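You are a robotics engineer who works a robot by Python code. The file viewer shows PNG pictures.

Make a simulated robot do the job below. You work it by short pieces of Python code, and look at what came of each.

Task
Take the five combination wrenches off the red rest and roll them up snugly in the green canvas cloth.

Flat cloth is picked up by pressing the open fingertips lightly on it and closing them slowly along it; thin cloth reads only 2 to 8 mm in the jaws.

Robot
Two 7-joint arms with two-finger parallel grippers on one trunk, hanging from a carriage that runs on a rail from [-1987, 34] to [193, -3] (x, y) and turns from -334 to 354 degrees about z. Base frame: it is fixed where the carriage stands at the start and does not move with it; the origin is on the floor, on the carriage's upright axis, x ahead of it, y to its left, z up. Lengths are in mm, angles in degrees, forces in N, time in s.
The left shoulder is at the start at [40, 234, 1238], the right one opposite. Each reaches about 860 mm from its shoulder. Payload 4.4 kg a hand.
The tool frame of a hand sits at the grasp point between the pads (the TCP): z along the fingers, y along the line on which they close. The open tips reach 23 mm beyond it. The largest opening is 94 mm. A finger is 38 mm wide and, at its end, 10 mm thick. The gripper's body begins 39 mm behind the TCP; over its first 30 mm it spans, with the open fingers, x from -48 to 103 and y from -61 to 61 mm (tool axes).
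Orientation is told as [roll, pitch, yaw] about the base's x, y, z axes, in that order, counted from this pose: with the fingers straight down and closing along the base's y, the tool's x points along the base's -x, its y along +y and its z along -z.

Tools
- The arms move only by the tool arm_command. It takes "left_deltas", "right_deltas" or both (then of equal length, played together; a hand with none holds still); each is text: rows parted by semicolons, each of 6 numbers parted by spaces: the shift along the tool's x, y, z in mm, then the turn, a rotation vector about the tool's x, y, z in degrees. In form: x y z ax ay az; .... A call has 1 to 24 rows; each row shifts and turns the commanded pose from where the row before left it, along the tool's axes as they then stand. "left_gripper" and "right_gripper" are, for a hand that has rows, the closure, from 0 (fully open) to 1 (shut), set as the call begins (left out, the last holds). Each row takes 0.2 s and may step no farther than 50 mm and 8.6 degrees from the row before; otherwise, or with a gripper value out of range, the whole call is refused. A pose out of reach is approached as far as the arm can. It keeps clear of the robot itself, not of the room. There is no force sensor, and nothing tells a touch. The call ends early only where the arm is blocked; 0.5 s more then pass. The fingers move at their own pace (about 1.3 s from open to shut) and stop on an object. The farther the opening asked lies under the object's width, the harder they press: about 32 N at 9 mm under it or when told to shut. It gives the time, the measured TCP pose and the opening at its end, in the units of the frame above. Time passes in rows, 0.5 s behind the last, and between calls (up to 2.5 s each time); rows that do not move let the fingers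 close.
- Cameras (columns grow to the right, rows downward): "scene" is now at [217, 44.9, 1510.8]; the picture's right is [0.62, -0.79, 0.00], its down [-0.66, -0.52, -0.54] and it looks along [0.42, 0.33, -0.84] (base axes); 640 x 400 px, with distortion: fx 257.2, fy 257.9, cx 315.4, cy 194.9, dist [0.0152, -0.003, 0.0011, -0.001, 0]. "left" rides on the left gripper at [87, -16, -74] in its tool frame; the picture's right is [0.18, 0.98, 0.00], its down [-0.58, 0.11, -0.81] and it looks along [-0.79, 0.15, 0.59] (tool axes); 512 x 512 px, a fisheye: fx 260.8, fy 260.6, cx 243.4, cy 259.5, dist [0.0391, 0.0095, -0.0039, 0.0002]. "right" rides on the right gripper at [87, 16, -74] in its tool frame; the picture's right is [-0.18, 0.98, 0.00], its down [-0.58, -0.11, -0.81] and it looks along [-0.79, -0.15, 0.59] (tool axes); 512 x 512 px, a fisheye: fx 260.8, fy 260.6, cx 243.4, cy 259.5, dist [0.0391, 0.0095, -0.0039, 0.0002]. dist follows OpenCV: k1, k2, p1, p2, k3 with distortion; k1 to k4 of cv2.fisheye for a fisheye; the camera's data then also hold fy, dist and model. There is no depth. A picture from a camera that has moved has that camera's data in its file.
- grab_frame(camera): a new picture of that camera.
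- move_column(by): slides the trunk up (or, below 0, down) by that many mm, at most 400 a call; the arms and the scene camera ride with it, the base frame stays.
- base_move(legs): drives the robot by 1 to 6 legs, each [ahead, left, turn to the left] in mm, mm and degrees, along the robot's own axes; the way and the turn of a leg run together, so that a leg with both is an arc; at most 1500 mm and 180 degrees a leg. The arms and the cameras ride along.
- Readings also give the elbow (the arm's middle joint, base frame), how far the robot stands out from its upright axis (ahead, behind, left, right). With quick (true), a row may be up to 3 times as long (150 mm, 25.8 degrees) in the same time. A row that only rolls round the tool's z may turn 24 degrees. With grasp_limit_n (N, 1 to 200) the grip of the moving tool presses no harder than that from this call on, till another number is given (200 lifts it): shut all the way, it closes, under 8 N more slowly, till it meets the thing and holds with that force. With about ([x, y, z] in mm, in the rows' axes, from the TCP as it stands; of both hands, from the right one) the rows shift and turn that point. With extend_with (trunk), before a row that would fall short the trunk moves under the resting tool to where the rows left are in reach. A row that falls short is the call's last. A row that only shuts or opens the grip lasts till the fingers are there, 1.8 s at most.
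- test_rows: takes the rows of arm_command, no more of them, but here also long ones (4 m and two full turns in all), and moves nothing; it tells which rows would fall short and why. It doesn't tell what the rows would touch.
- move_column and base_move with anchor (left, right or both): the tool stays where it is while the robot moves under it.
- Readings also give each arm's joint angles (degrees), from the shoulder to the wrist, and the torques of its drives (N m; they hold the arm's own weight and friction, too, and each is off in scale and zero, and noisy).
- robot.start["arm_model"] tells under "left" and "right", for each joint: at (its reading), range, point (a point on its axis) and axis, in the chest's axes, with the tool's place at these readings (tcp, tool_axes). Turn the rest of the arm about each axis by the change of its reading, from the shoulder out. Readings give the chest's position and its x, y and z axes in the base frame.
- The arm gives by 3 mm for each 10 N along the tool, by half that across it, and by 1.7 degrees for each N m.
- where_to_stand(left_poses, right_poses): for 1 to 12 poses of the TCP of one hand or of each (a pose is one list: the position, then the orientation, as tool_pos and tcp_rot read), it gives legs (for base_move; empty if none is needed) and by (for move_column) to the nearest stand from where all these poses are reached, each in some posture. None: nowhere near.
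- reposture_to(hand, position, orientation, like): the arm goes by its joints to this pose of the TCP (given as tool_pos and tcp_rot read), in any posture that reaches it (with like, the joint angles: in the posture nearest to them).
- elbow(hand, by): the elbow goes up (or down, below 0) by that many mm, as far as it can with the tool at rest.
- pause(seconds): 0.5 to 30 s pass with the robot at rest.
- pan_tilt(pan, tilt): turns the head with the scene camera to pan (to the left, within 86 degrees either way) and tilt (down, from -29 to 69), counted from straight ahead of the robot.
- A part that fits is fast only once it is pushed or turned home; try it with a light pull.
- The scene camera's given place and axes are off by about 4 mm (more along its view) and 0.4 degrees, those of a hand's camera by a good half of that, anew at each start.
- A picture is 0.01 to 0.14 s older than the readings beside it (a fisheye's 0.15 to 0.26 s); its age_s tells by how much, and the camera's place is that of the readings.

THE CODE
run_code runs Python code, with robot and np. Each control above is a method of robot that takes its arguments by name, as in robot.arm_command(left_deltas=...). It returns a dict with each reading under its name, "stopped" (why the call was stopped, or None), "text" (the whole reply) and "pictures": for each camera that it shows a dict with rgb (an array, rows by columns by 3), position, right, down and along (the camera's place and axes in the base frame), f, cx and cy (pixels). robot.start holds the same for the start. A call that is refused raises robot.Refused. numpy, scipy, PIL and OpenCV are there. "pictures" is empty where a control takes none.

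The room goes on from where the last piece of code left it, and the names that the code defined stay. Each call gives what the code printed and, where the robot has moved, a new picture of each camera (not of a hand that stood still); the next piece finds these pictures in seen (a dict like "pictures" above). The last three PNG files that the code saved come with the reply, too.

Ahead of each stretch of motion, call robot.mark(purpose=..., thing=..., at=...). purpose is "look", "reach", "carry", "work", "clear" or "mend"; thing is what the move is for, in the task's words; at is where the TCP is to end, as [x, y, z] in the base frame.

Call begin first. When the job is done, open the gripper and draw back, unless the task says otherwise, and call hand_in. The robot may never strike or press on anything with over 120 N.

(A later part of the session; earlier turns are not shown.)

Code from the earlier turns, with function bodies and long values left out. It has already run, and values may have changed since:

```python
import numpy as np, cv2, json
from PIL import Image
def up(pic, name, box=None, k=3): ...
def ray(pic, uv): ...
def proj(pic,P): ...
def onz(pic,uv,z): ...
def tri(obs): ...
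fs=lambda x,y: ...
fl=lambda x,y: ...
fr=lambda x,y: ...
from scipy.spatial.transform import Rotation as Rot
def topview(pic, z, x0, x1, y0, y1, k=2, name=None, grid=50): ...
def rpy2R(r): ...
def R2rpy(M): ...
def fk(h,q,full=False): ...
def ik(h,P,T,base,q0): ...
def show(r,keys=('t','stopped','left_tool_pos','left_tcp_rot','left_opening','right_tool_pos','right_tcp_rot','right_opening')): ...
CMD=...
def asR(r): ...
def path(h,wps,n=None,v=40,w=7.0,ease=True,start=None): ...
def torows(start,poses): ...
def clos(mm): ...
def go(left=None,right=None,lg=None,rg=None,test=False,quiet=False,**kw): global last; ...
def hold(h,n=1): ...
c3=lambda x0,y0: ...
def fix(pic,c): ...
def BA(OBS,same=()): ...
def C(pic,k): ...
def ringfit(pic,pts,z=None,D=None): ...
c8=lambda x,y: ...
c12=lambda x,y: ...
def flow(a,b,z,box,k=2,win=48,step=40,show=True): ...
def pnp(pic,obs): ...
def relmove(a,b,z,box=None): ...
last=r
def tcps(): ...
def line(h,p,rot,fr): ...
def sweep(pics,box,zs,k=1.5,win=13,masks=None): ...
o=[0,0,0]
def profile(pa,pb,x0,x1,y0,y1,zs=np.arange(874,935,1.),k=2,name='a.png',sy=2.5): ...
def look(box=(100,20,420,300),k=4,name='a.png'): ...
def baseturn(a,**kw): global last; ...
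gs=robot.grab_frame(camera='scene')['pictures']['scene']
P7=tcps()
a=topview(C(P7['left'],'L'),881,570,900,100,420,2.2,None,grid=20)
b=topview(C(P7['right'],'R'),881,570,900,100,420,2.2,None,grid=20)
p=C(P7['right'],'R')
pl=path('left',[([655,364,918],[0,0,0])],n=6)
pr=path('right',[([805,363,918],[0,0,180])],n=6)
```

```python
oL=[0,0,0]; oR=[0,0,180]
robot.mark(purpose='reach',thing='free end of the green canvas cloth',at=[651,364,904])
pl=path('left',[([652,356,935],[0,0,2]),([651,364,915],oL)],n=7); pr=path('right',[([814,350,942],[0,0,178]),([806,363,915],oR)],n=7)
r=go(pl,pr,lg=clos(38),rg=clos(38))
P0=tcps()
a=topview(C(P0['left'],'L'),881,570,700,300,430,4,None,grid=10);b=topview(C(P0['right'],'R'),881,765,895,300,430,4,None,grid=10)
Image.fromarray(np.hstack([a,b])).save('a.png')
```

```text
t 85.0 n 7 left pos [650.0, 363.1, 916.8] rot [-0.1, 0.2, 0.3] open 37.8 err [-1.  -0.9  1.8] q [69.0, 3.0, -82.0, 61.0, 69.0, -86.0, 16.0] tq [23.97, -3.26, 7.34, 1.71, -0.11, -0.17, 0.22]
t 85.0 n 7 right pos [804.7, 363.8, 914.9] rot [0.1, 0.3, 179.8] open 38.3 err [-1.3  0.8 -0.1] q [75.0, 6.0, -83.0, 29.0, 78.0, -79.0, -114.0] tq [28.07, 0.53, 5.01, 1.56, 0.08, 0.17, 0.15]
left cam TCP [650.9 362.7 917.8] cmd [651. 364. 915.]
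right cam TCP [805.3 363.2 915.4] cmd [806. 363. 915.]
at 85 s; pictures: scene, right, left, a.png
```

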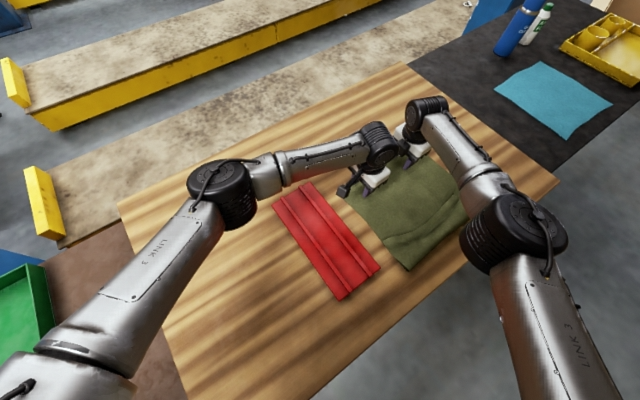

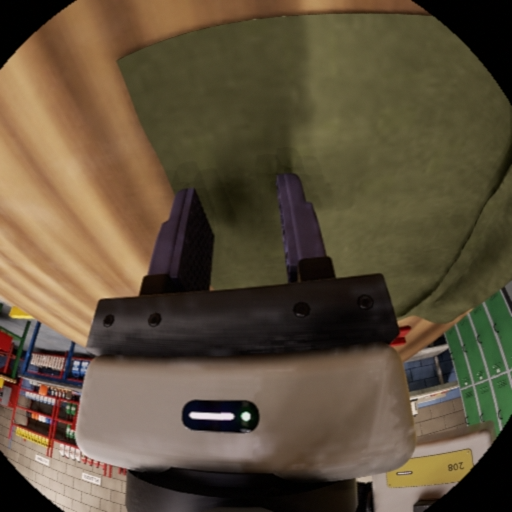

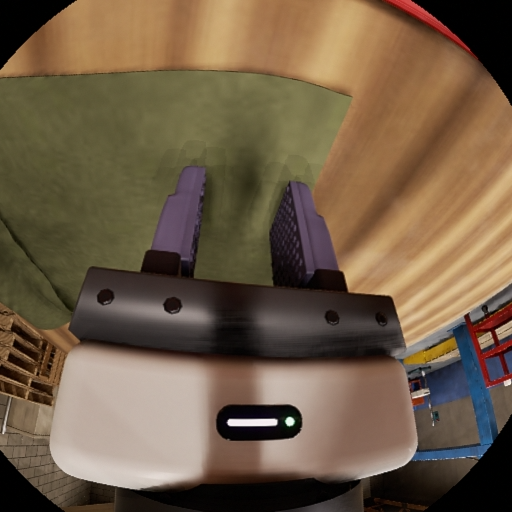

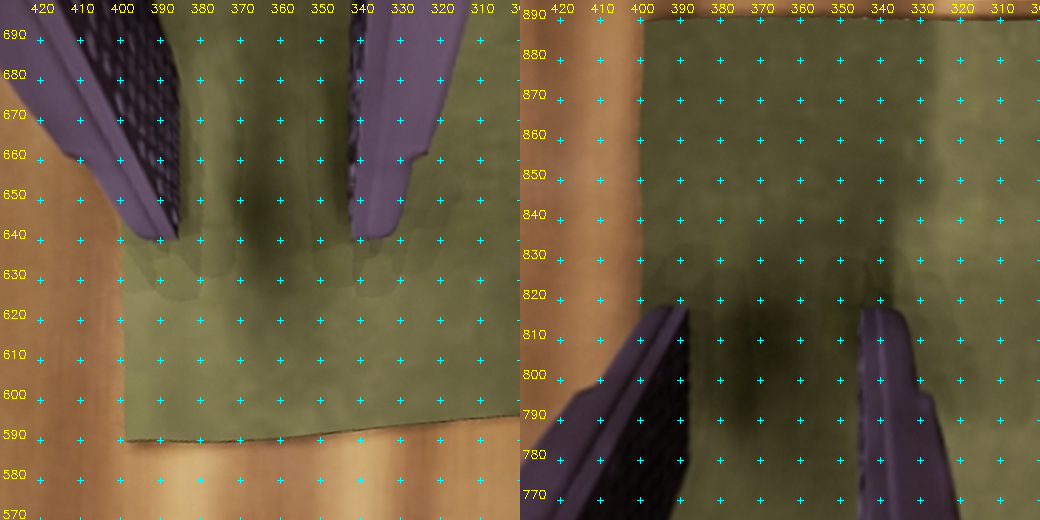

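```python
r=go(line('left',[651,367,902],oL,(.5,.85,1)),line('right',[806,365.5,902],oR,(.5,.85,1)))
robot.mark(purpose='work',thing='free end of the green canvas cloth',at=[651,367,904])
r=go(hold('left'),hold('right'),lg=1.0,rg=1.0,grasp_limit_n=7.5)
P2=tcps()
up(P2['left'],'a.png',(0,20,400,300),3); up(P2['right'],'b.png',(80,0,512,300),3)
topview(C(robot.grab_frame(camera='scene')['pictures']['scene'],'S'),885,560,920,40,460,2.2,'c.png',grid=20);
```

```text
t 86.0 n 3 left pos [651.4, 367.7, 905.7] rot [0.1, 0.0, 0.4] open 37.5 err [0.4 0.7 3.7] q [68.0, 2.0, -82.0, 59.0, 68.0, -85.0, 15.0] tq [20.47, -2.08, 5.22, 0.98, -0.19, -0.1, 0.16]
t 86.0 n 3 right pos [809.0, 367.1, 903.8] rot [-0.4, 0.1, 179.8] open 38.3 err [3.  1.6 1.8] q [74.0, 2.0, -82.0, 22.0, 78.0, -78.0, -118.0] tq [23.67, 0.21, 3.34, 0.23, -0.23, 0.4, 0.04]
t 89.0 n 1 left pos [651.8, 368.3, 905.6] rot [0.1, 0.0, 0.3] open 7.7 err [0.8 1.3 3.6] q [68.0, 2.0, -82.0, 59.0, 68.0, -85.0, 15.0] tq [20.28, -2.37, 5.4, 1.93, 0.24, -0.35, 0.23]
t 89.0 n 1 right pos [809.4, 369.4, 904.8] rot [-0.3, -0.1, 180.1] open 4.2 err [3.4 3.9 2.8] q [74.0, 1.0, -82.0, 20.0, 78.0, -78.0, -119.0] tq [24.19, -0.21, 2.63, 0.81, -0.07, 0.19, 0.08]
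left cam TCP [651.6 367.7 905.8] cmd [651. 367. 902.]
right cam TCP [808.9 368.6 905.8] cmd [806.  365.5 902. ]
at 89 s; pictures: scene, right, left, a.png, b.png, c.png
```

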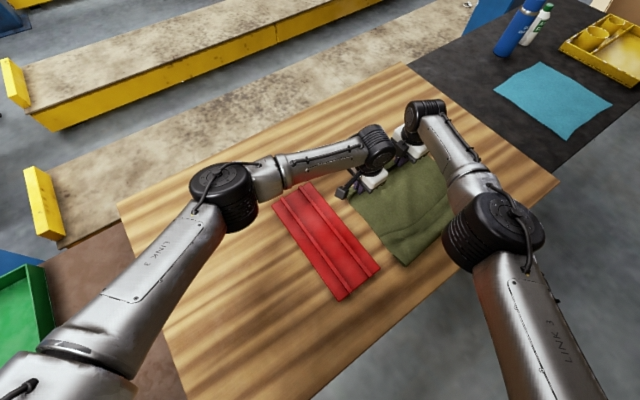

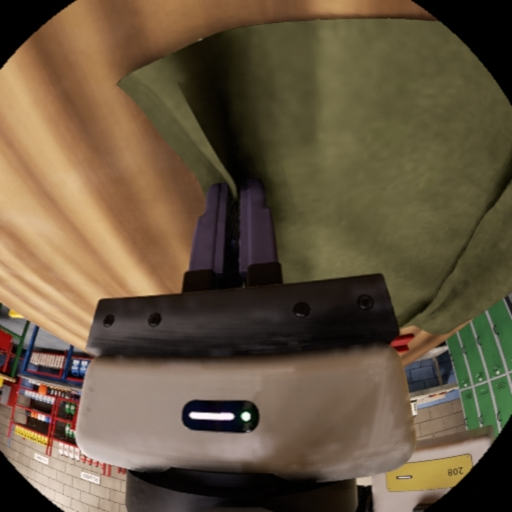

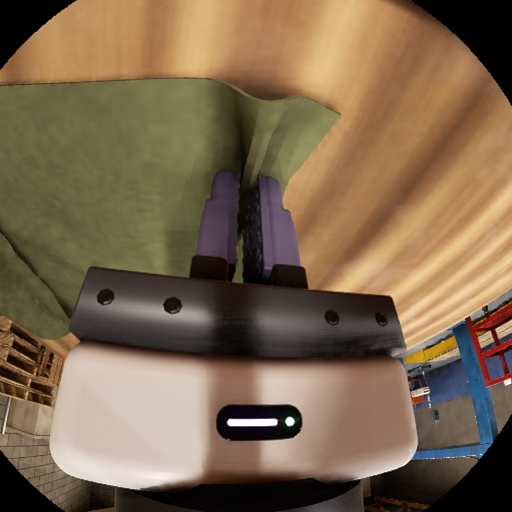

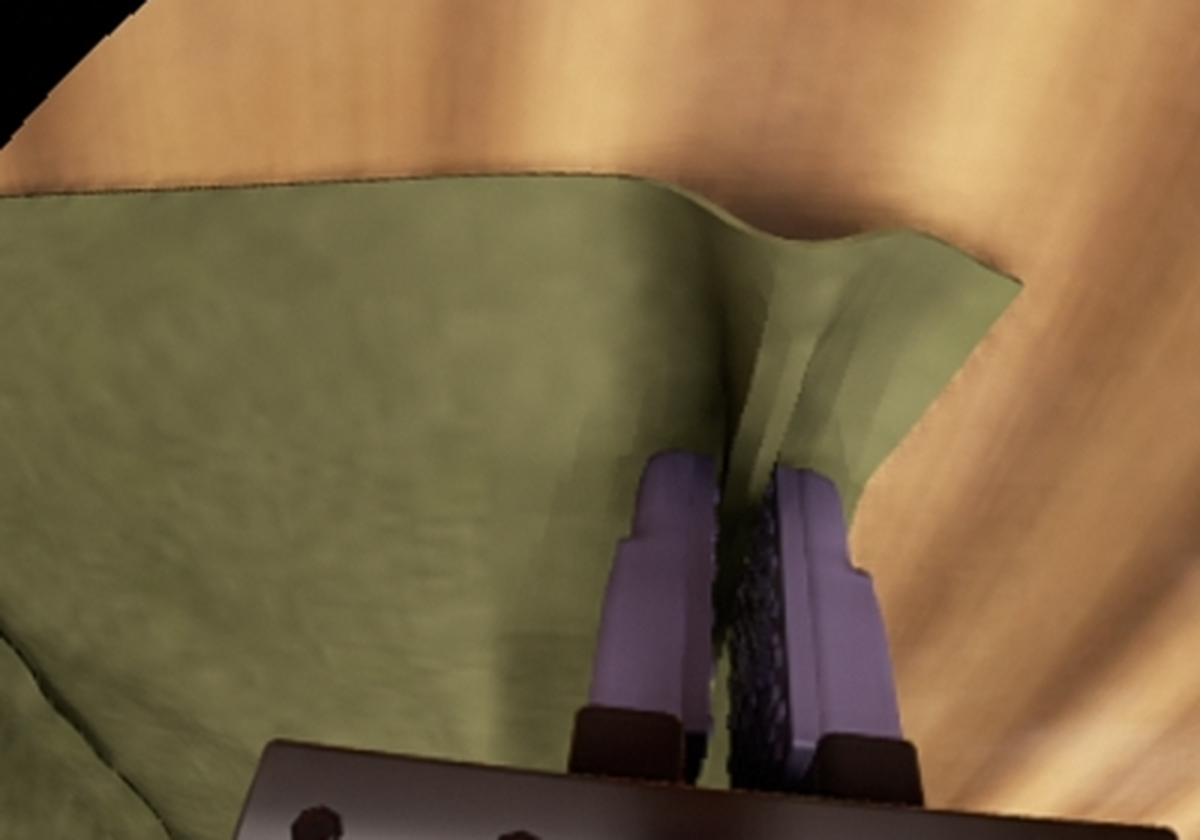

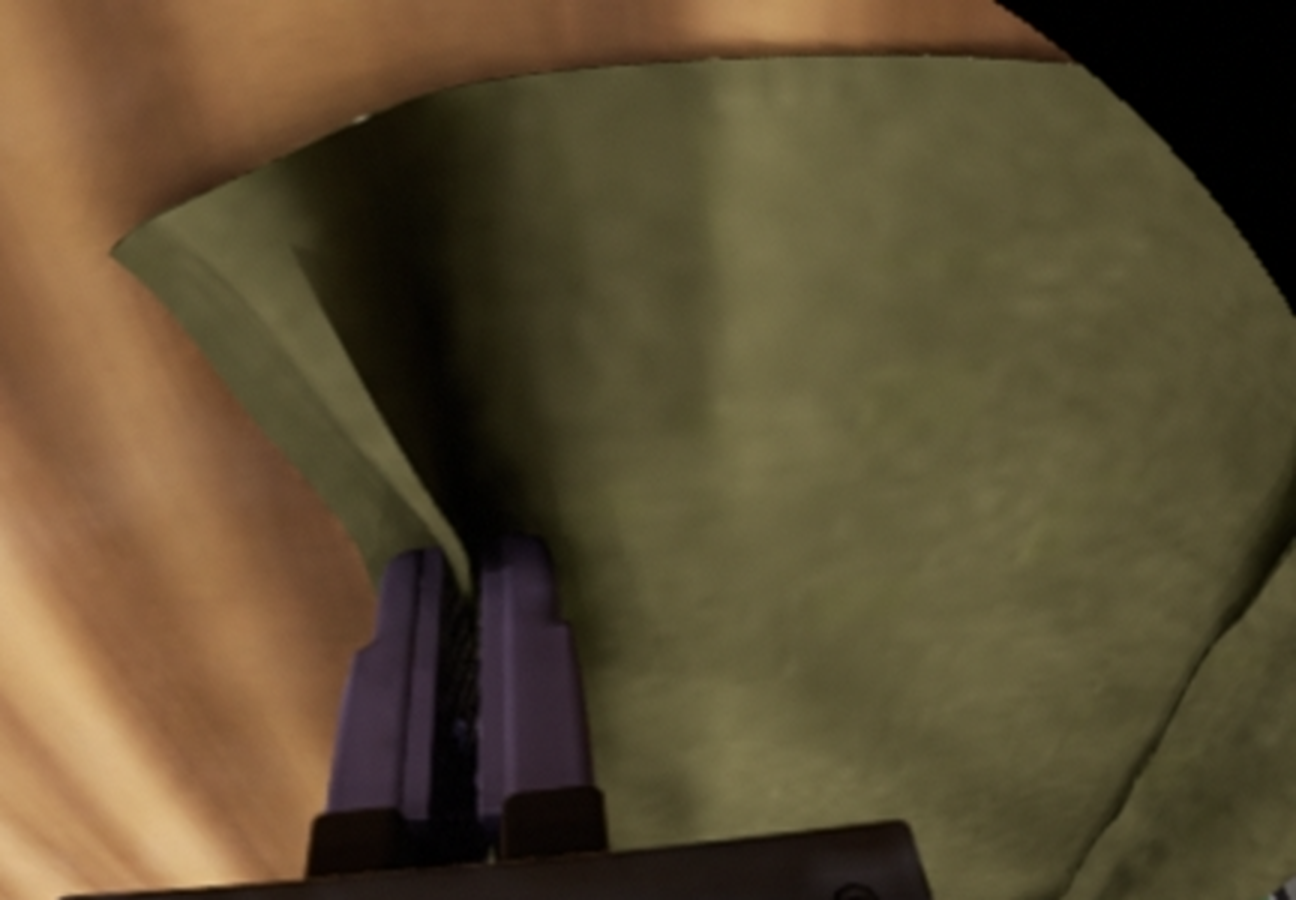

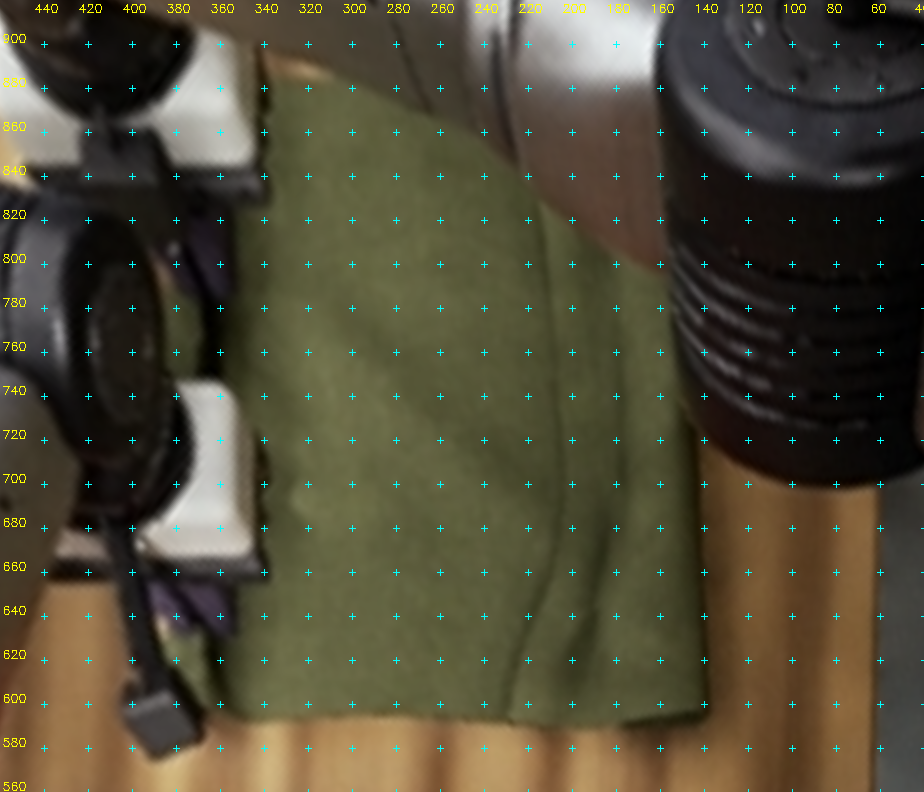

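```python
def tip2tcp(x,y,z,ph,yaw):
    T=Rot.from_euler('x',ph,degrees=True).as_matrix()@rpy2R([0,0,yaw]); return np.array([x,y,z])-23*T[:,2],T
W=[(362,900,0),(343,935,0),(308,980,0),(255,1015,0),(185,1028,-2),(120,1015,-9),(72,985,-16),(45,950,-20)]
pl=hold('left')+path('left',[tip2tcp(651,y,z,ph,0) for y,z,ph in W],n=17)
pr=hold('right')+path('right',[tip2tcp(807,y,z,ph,180) for y,z,ph in W],n=17)
go(pl+[tip2tcp(651,20,930,-24,0)],pr+[tip2tcp(807,20,930,-24,180)],test=True)
```

```text
19 every row is in reach
at 89 s; pictures: scene
```

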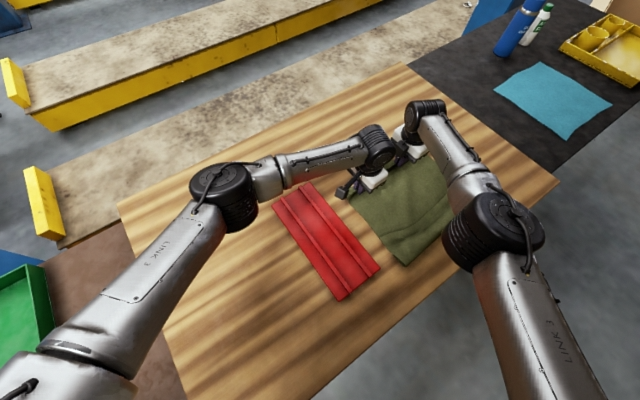

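```python
robot.mark(purpose='work',thing='free end of the green canvas cloth',at=[651,36,955])
r=go(pl,pr,lg=1.0,rg=1.0,grasp_limit_n=22)
P3=tcps()
gs=robot.grab_frame(camera='scene')['pictures']['scene']
up(gs,'a.png',(370,160,530,320),6)
up(P3['left'],'b.png',(150,0,512,300),3); up(P3['right'],'c.png',(0,0,362,300),3)
```

```text
t 93.2 n 18 left pos [650.0, 54.1, 971.3] rot [-19.8, 0.1, 0.3] open 7.4 err [-1.   1.2 -0.3] q [63.0, -18.0, -78.0, 70.0, 73.0, -86.0, 42.0] tq [18.48, -7.5, 7.04, 3.27, 0.17, -0.06, 0.19]
t 93.2 n 18 right pos [806.3, 54.1, 972.3] rot [19.6, 0.0, 179.7] open 2.6 err [-0.7  1.2  0.7] q [78.0, 54.0, -90.0, 95.0, 80.0, -100.0, -96.0] tq [20.16, 3.33, 9.68, 0.66, -0.04, -0.16, 0.18]
left cam TCP [649.8  51.9 971.8] cmd [651.   52.9 971.6]
right cam TCP [807.5  52.3 973.7] cmd [807.   52.9 971.6]
at 94 s; pictures: scene, right, left, a.png, b.png, c.png
```

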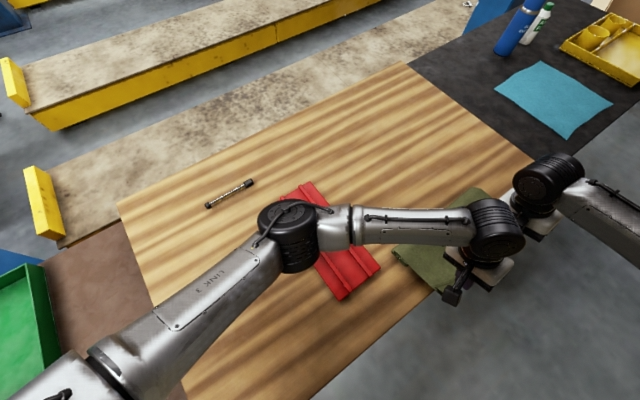

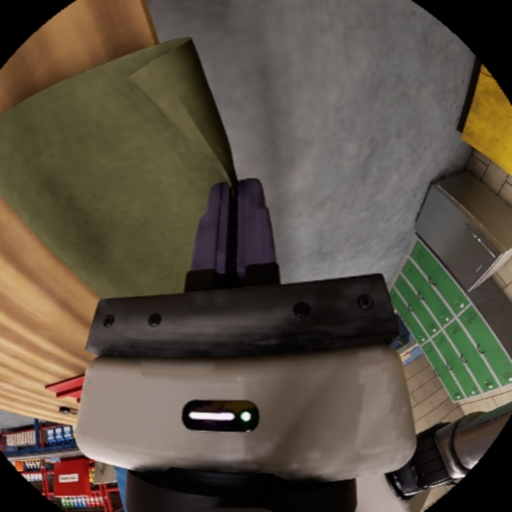

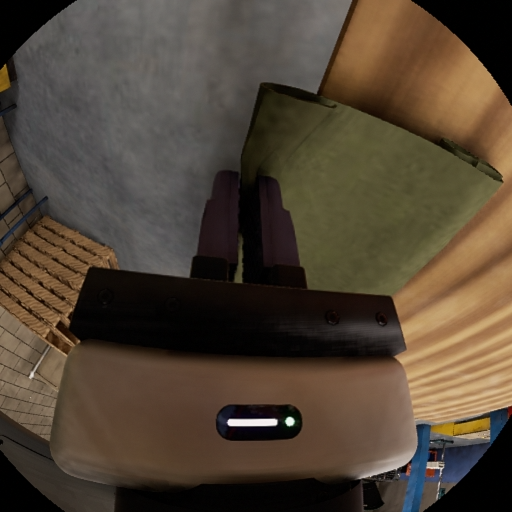

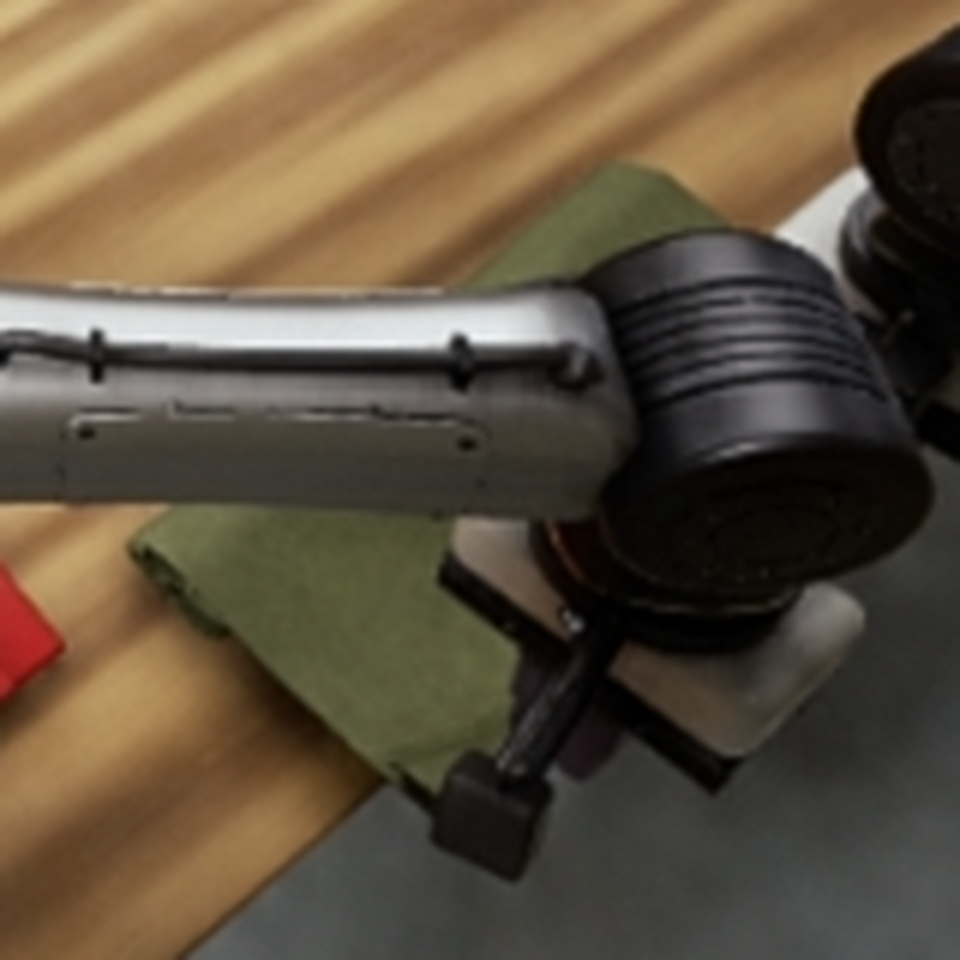

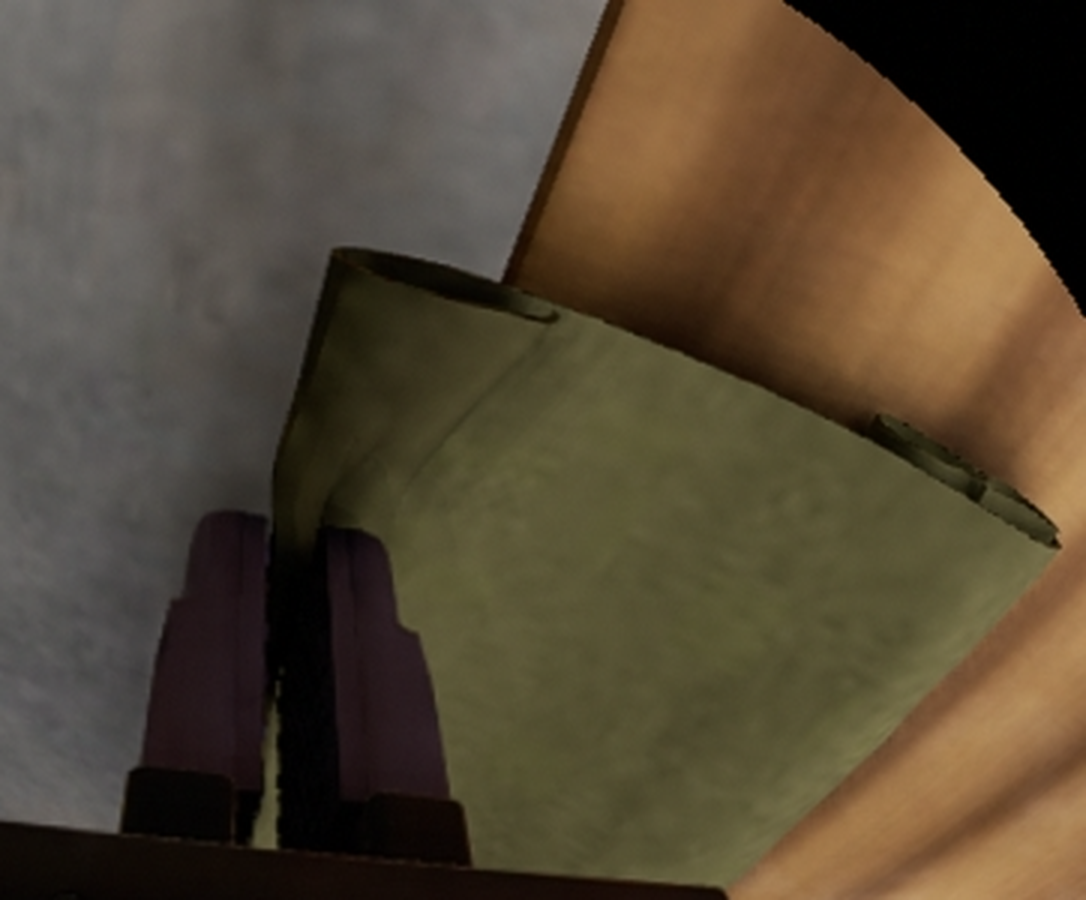

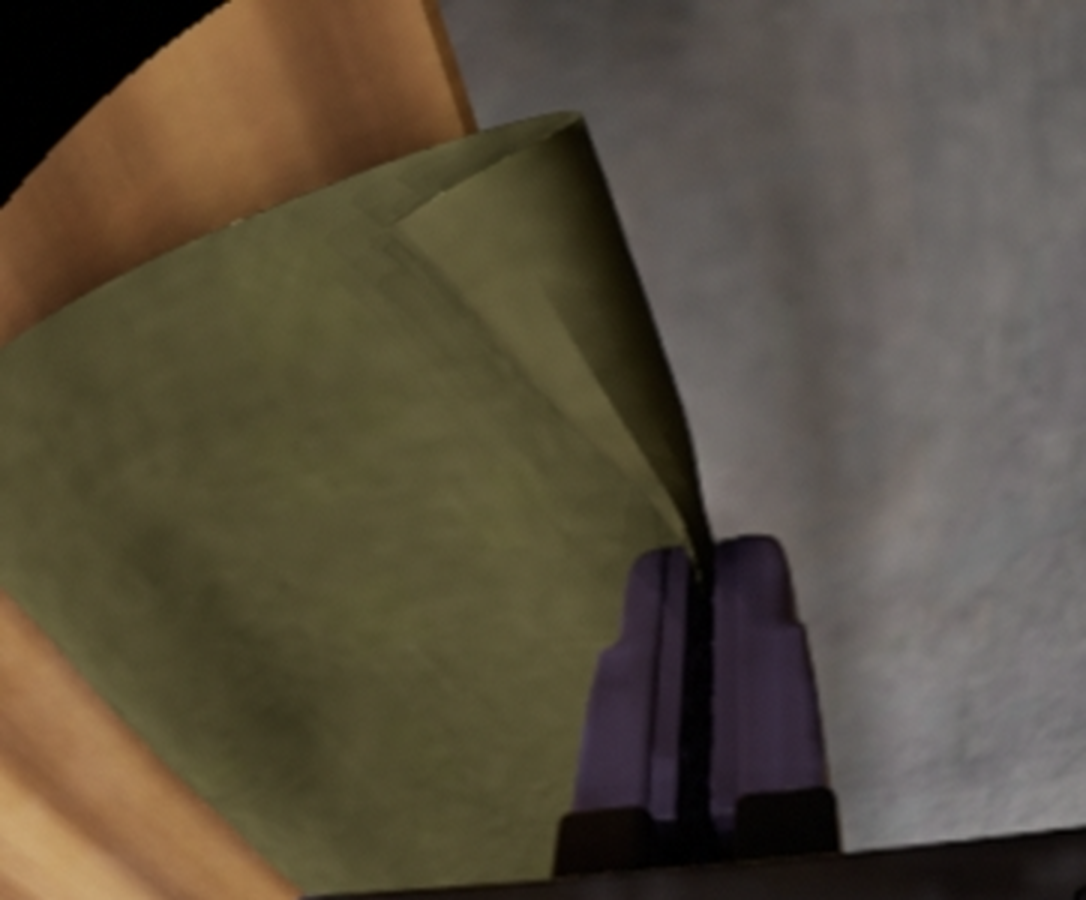

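```python
up(P3['left'],'a.png',(420,120,512,210),10)
topview(C(gs,'S'),892,560,920,60,240,3,'b.png',grid=20)
p=C(P3['left'],'L'); print(p['position'])
print(onz(p,[[150+876/3,415/3],[150+1058/3,545/3]],890).round(1))
```

```text
[ 564.64632399   62.80189169 1045.74646972]
[[593.8 134.3 890. ]
 [594.1 187.4 890. ]]
at 94 s; pictures: a.png, b.png
```

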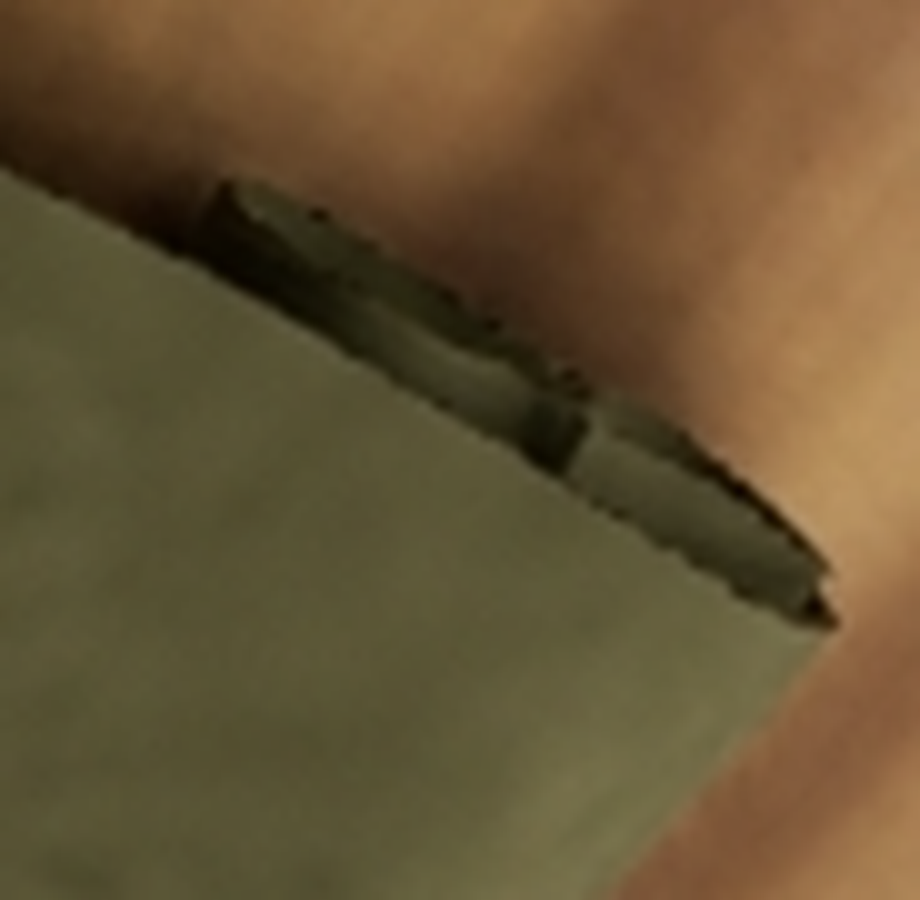

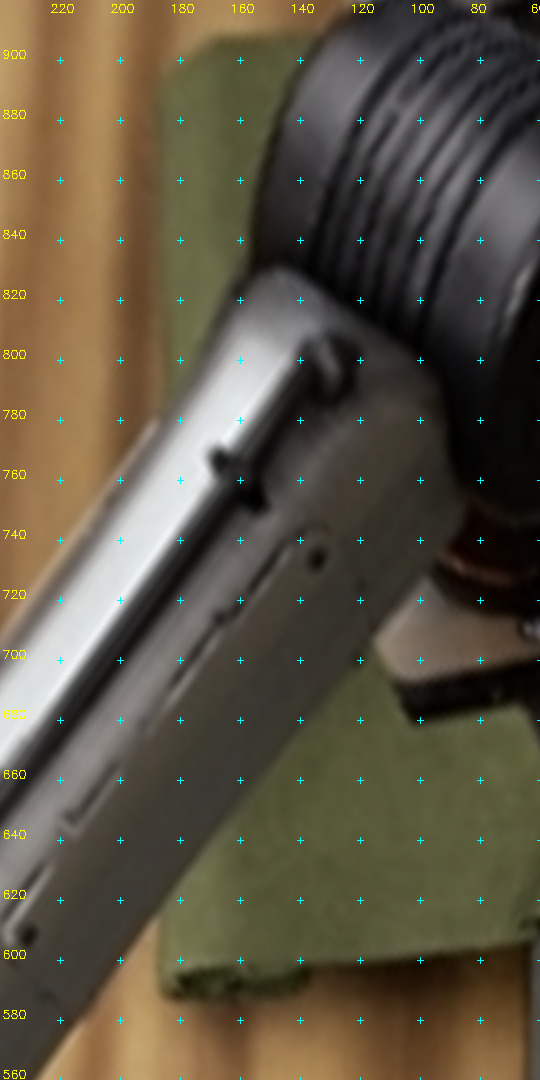

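```python
W=[(37,938,-22),(29,922,-24)]
pl=path('left',[tip2tcp(651,y,z,ph,0) for y,z,ph in W],n=4)
pr=path('right',[tip2tcp(807,y,z,ph,180) for y,z,ph in W],n=4)
r=go(pl,pr)
P4=tcps()
gs=robot.grab_frame(camera='scene')['pictures']['scene']
up(P4['left'],'a.png',(200,40,512,300),4); up(P4['right'],'c.png',(0,0,362,300),3)
topview(C(gs,'S'),892,560,920,60,240,3,'b.png',grid=20);
```

```text
t 95.2 n 4 left pos [650.8, 36.7, 943.5] rot [-23.9, 0.0, 0.1] open 7.4 err [-0.2 -1.7  0.5] q [60.0, -18.0, -79.0, 68.0, 74.0, -82.0, 39.0] tq [17.88, -8.02, 6.53, 3.39, 0.21, 0.05, 0.17]
t 95.2 n 4 right pos [806.2, 41.0, 943.4] rot [23.7, 0.0, 179.7] open 2.6 err [-0.8  2.6  0.4] q [75.0, 54.0, -93.0, 94.0, 78.0, -100.0, -97.0] tq [20.17, 3.92, 9.17, 1.03, 0.05, -0.32, 0.14]
left cam TCP [650.1  37.1 942.9] cmd [651.   38.4 943. ]
right cam TCP [805.2  39.  943.4] cmd [807.   38.4 943. ]
at 95 s; pictures: scene, right, left, a.png, c.png, b.png
```

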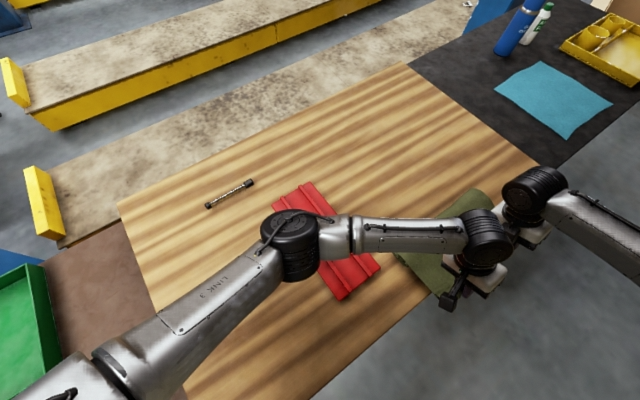

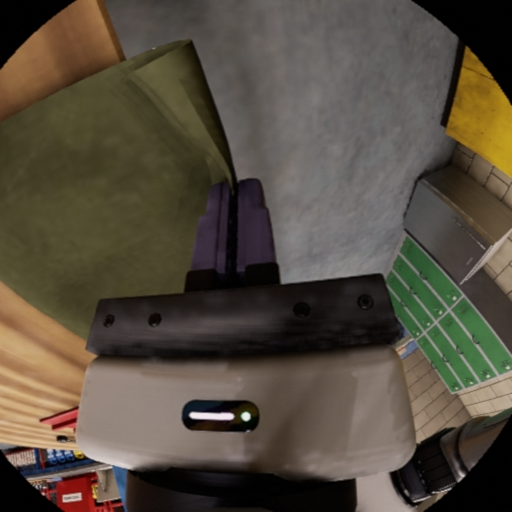

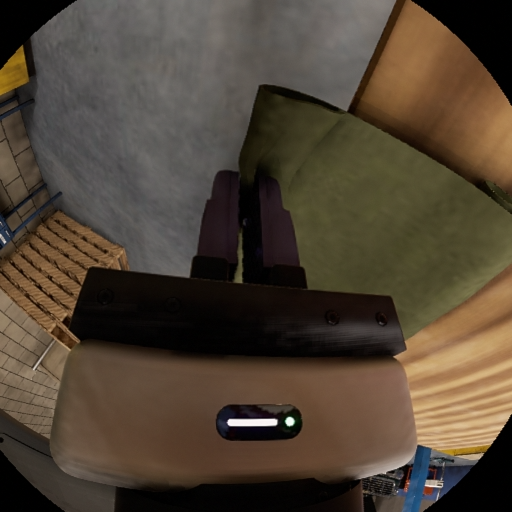

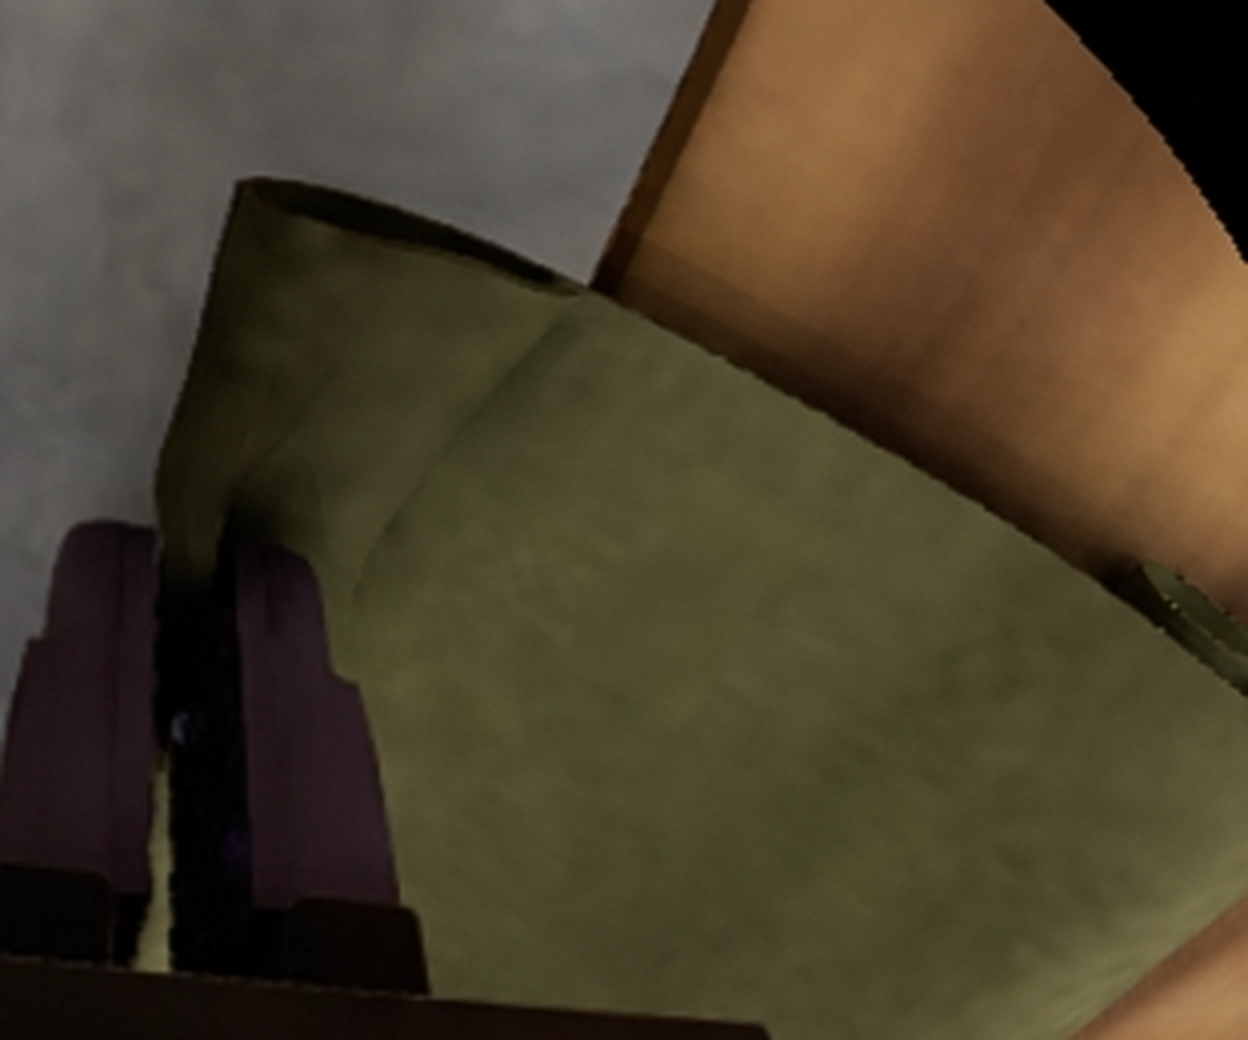

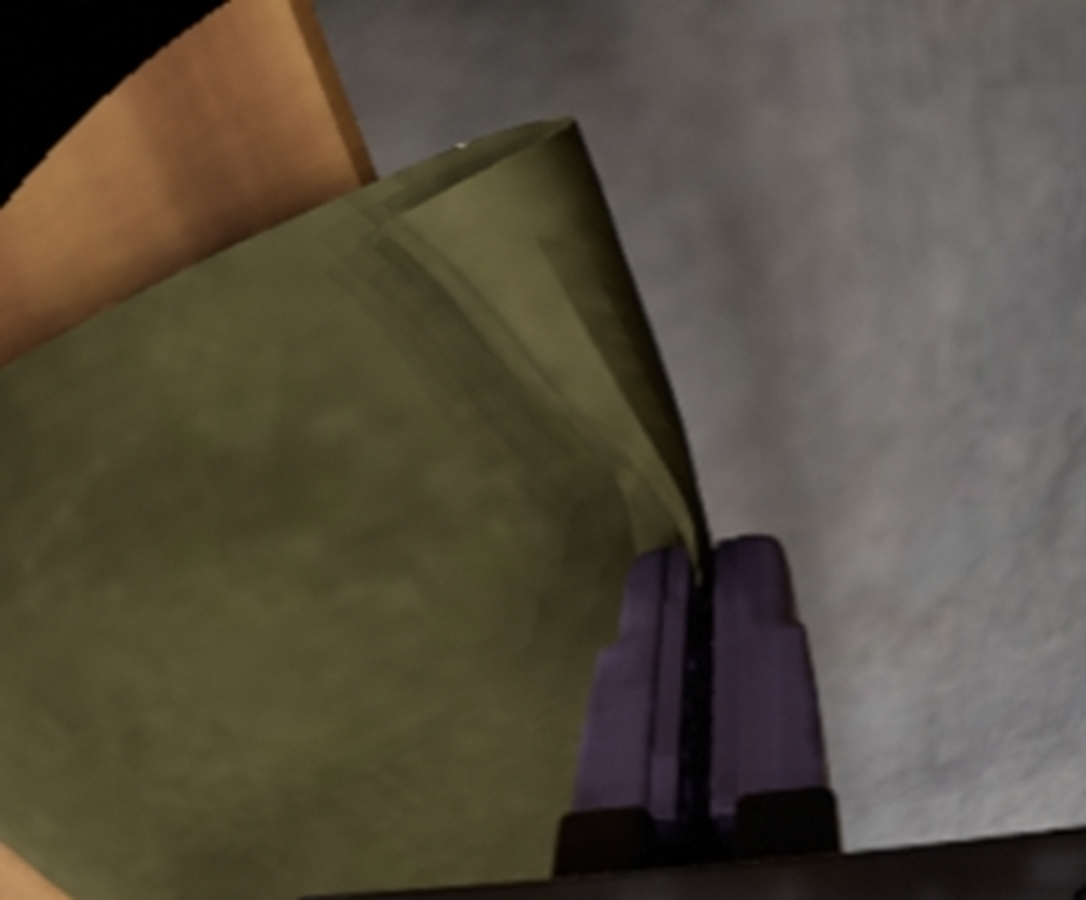

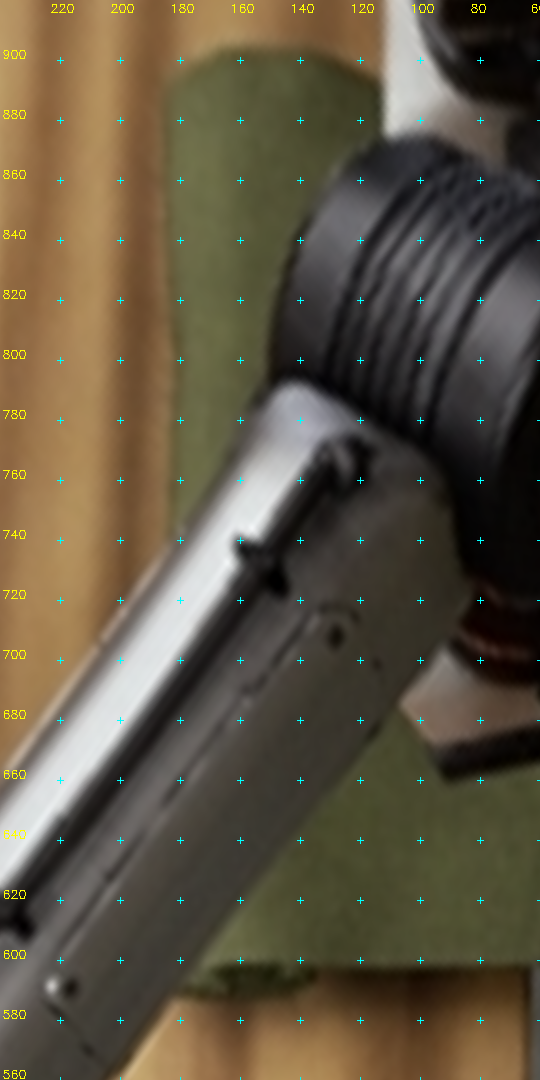

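```python
W=[(23,902,-24)]
pl=path('left',[tip2tcp(651,y,z,ph,0) for y,z,ph in W],n=3)
pr=path('right',[tip2tcp(807,y-1,z,ph,180) for y,z,ph in W],n=3)
r=go(pl,pr)
gs=robot.grab_frame(camera='scene')['pictures']['scene']
topview(C(gs,'S'),892,560,920,60,240,3,'b.png',grid=20)
robot.mark(purpose='clear',thing='free end of the green canvas cloth',at=[660,90,985])
pl=hold('left',3)+path('left',[tip2tcp(651,32,925,-24,0),tip2tcp(658,85,960,-12,0)],n=5)
pr=hold('right',3)+path('right',[tip2tcp(808,30,925,-24,180),tip2tcp(835,35,975,-8,178)],n=5)
go(pl,pr,test=True)
r=go(pl,pr,lg=clos(30),rg=clos(30))
P5=tcps()
```

```text
t 96.2 n 3 left pos [651.7, 32.8, 922.9] rot [-23.9, 0.0, 0.2] open 7.4 err [ 0.7  0.4 -0.1] q [58.0, -19.0, -80.0, 65.0, 73.0, -80.0, 38.0] tq [17.39, -9.0, 6.47, 3.35, 0.13, 0.04, 0.24]
t 96.2 n 3 right pos [804.4, 33.5, 922.7] rot [23.7, -0.1, 179.7] open 2.6 err [-2.6  2.1 -0.3] q [73.0, 54.0, -93.0, 93.0, 76.0, -98.0, -97.0] tq [19.2, 3.97, 9.43, 1.41, 0.02, -0.24, 0.14]
8 every row is in reach
t 99.2 n 8 left pos [658.0, 90.7, 981.7] rot [-12.0, 0.2, 0.3] open 30.0 err [-0.   0.9 -0.8] q [68.0, -17.0, -79.0, 69.0, 73.0, -90.0, 41.0] tq [19.13, -6.37, 7.53, 2.5, 0.07, -0.13, 0.14]
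t 99.2 n 8 right pos [834.4, 38.7, 999.3] rot [7.7, 0.1, 177.7] open 29.4 err [-0.6  0.5  1.5] q [78.0, 61.0, -86.0, 96.0, 82.0, -91.0, -101.0] tq [19.17, 3.4, 9.47, 0.24, 0.09, -0.18, 0.13]
left cam TCP [658.5  88.7 982.5] cmd [658.   89.8 982.5]
right cam TCP [834.9  37.8 998.7] cmd [835.   38.2 997.8]
at 100 s; pictures: scene, right, left, b.png
```

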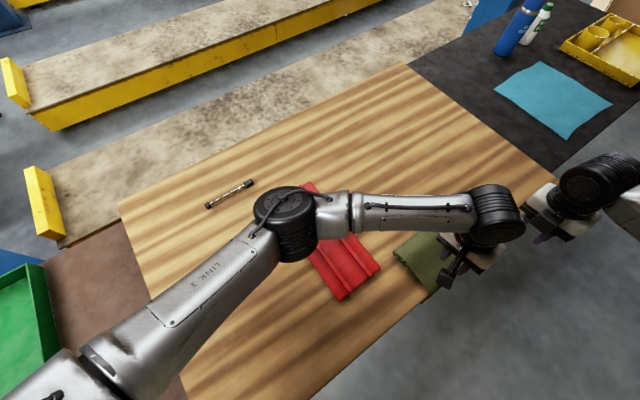

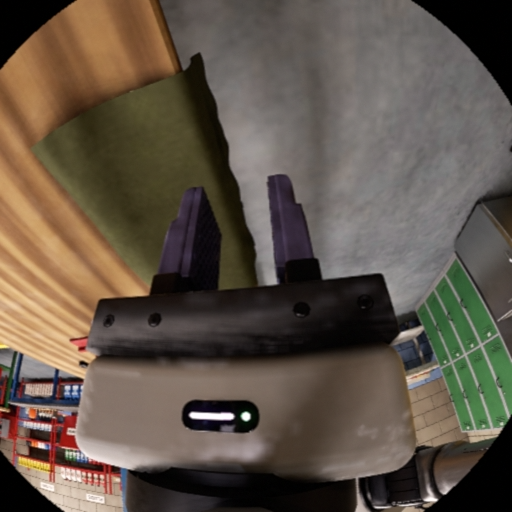

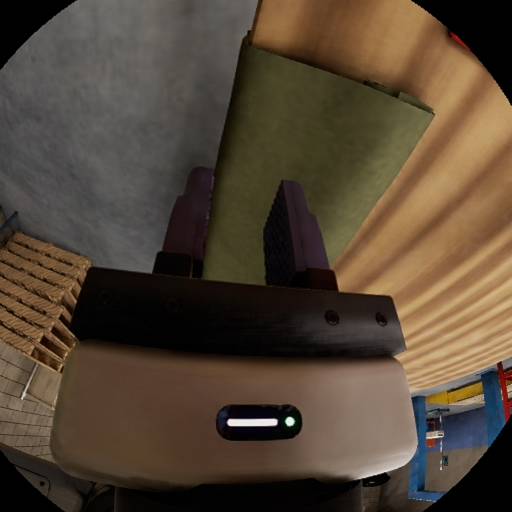

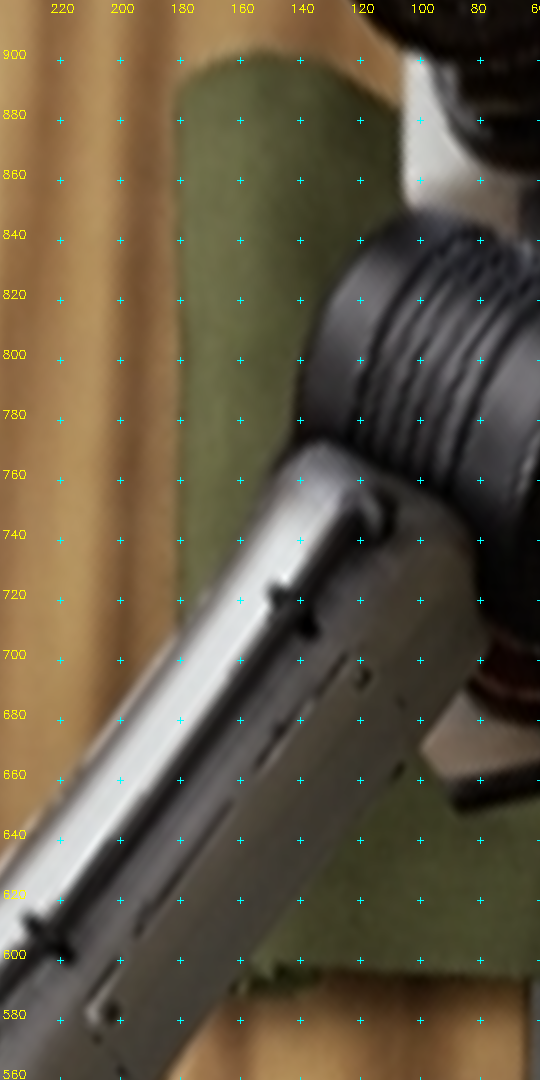

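```python
robot.mark(purpose='reach',thing='wrenches in the green canvas cloth',at=[735,159,904])
baseturn(-11,anchor='left')
pl=path('left',[([722,150,965],[-2,0,0]),([735,158,950],[0,0,0])],n=5)
go(pl,test=True)
r=go(pl,lg=clos(62))
gB=look()
gs=robot.grab_frame(camera='scene')['pictures']['scene']
a=topview(C(gB,'L'),895,570,910,80,240,3,None,grid=20);b=topview(C(gs,'S'),895,570,910,80,240,3,None,grid=20);c=topview(C(P5['left'],'L'),895,570,910,80,240,3,None,grid=20)
Image.fromarray(np.hstack([a,b,c])).save('b.png')
```

```text
left cmd [658.   89.8 982.5] [-12.   0.   0.] read [657.4, 88.7, 982.5] [-12.1, 0.0, 0.0]
right cmd [830.5 -88.8 997.8] [  8.    0.3 166.8] read [829.7, -88.3, 998.6] [7.8, 0.2, 166.6]
None [185.4, -2.0, 30.5] [186.2, -2.8, 1238.4]
5 every row is in reach
t 103.1 n 5 left pos [737.0, 158.5, 952.2] rot [-0.1, 0.0, -0.1] open 62.2 err [2.  0.5 2.2] q [72.0, -10.0, -80.0, 54.0, 68.0, -90.0, 32.0] tq [22.36, -3.34, 6.6, 1.44, -0.15, -0.16, 0.22]
cam TCP [736.  158.4 952.3]
at 103 s; pictures: scene, right, left, a.png, b.png
```

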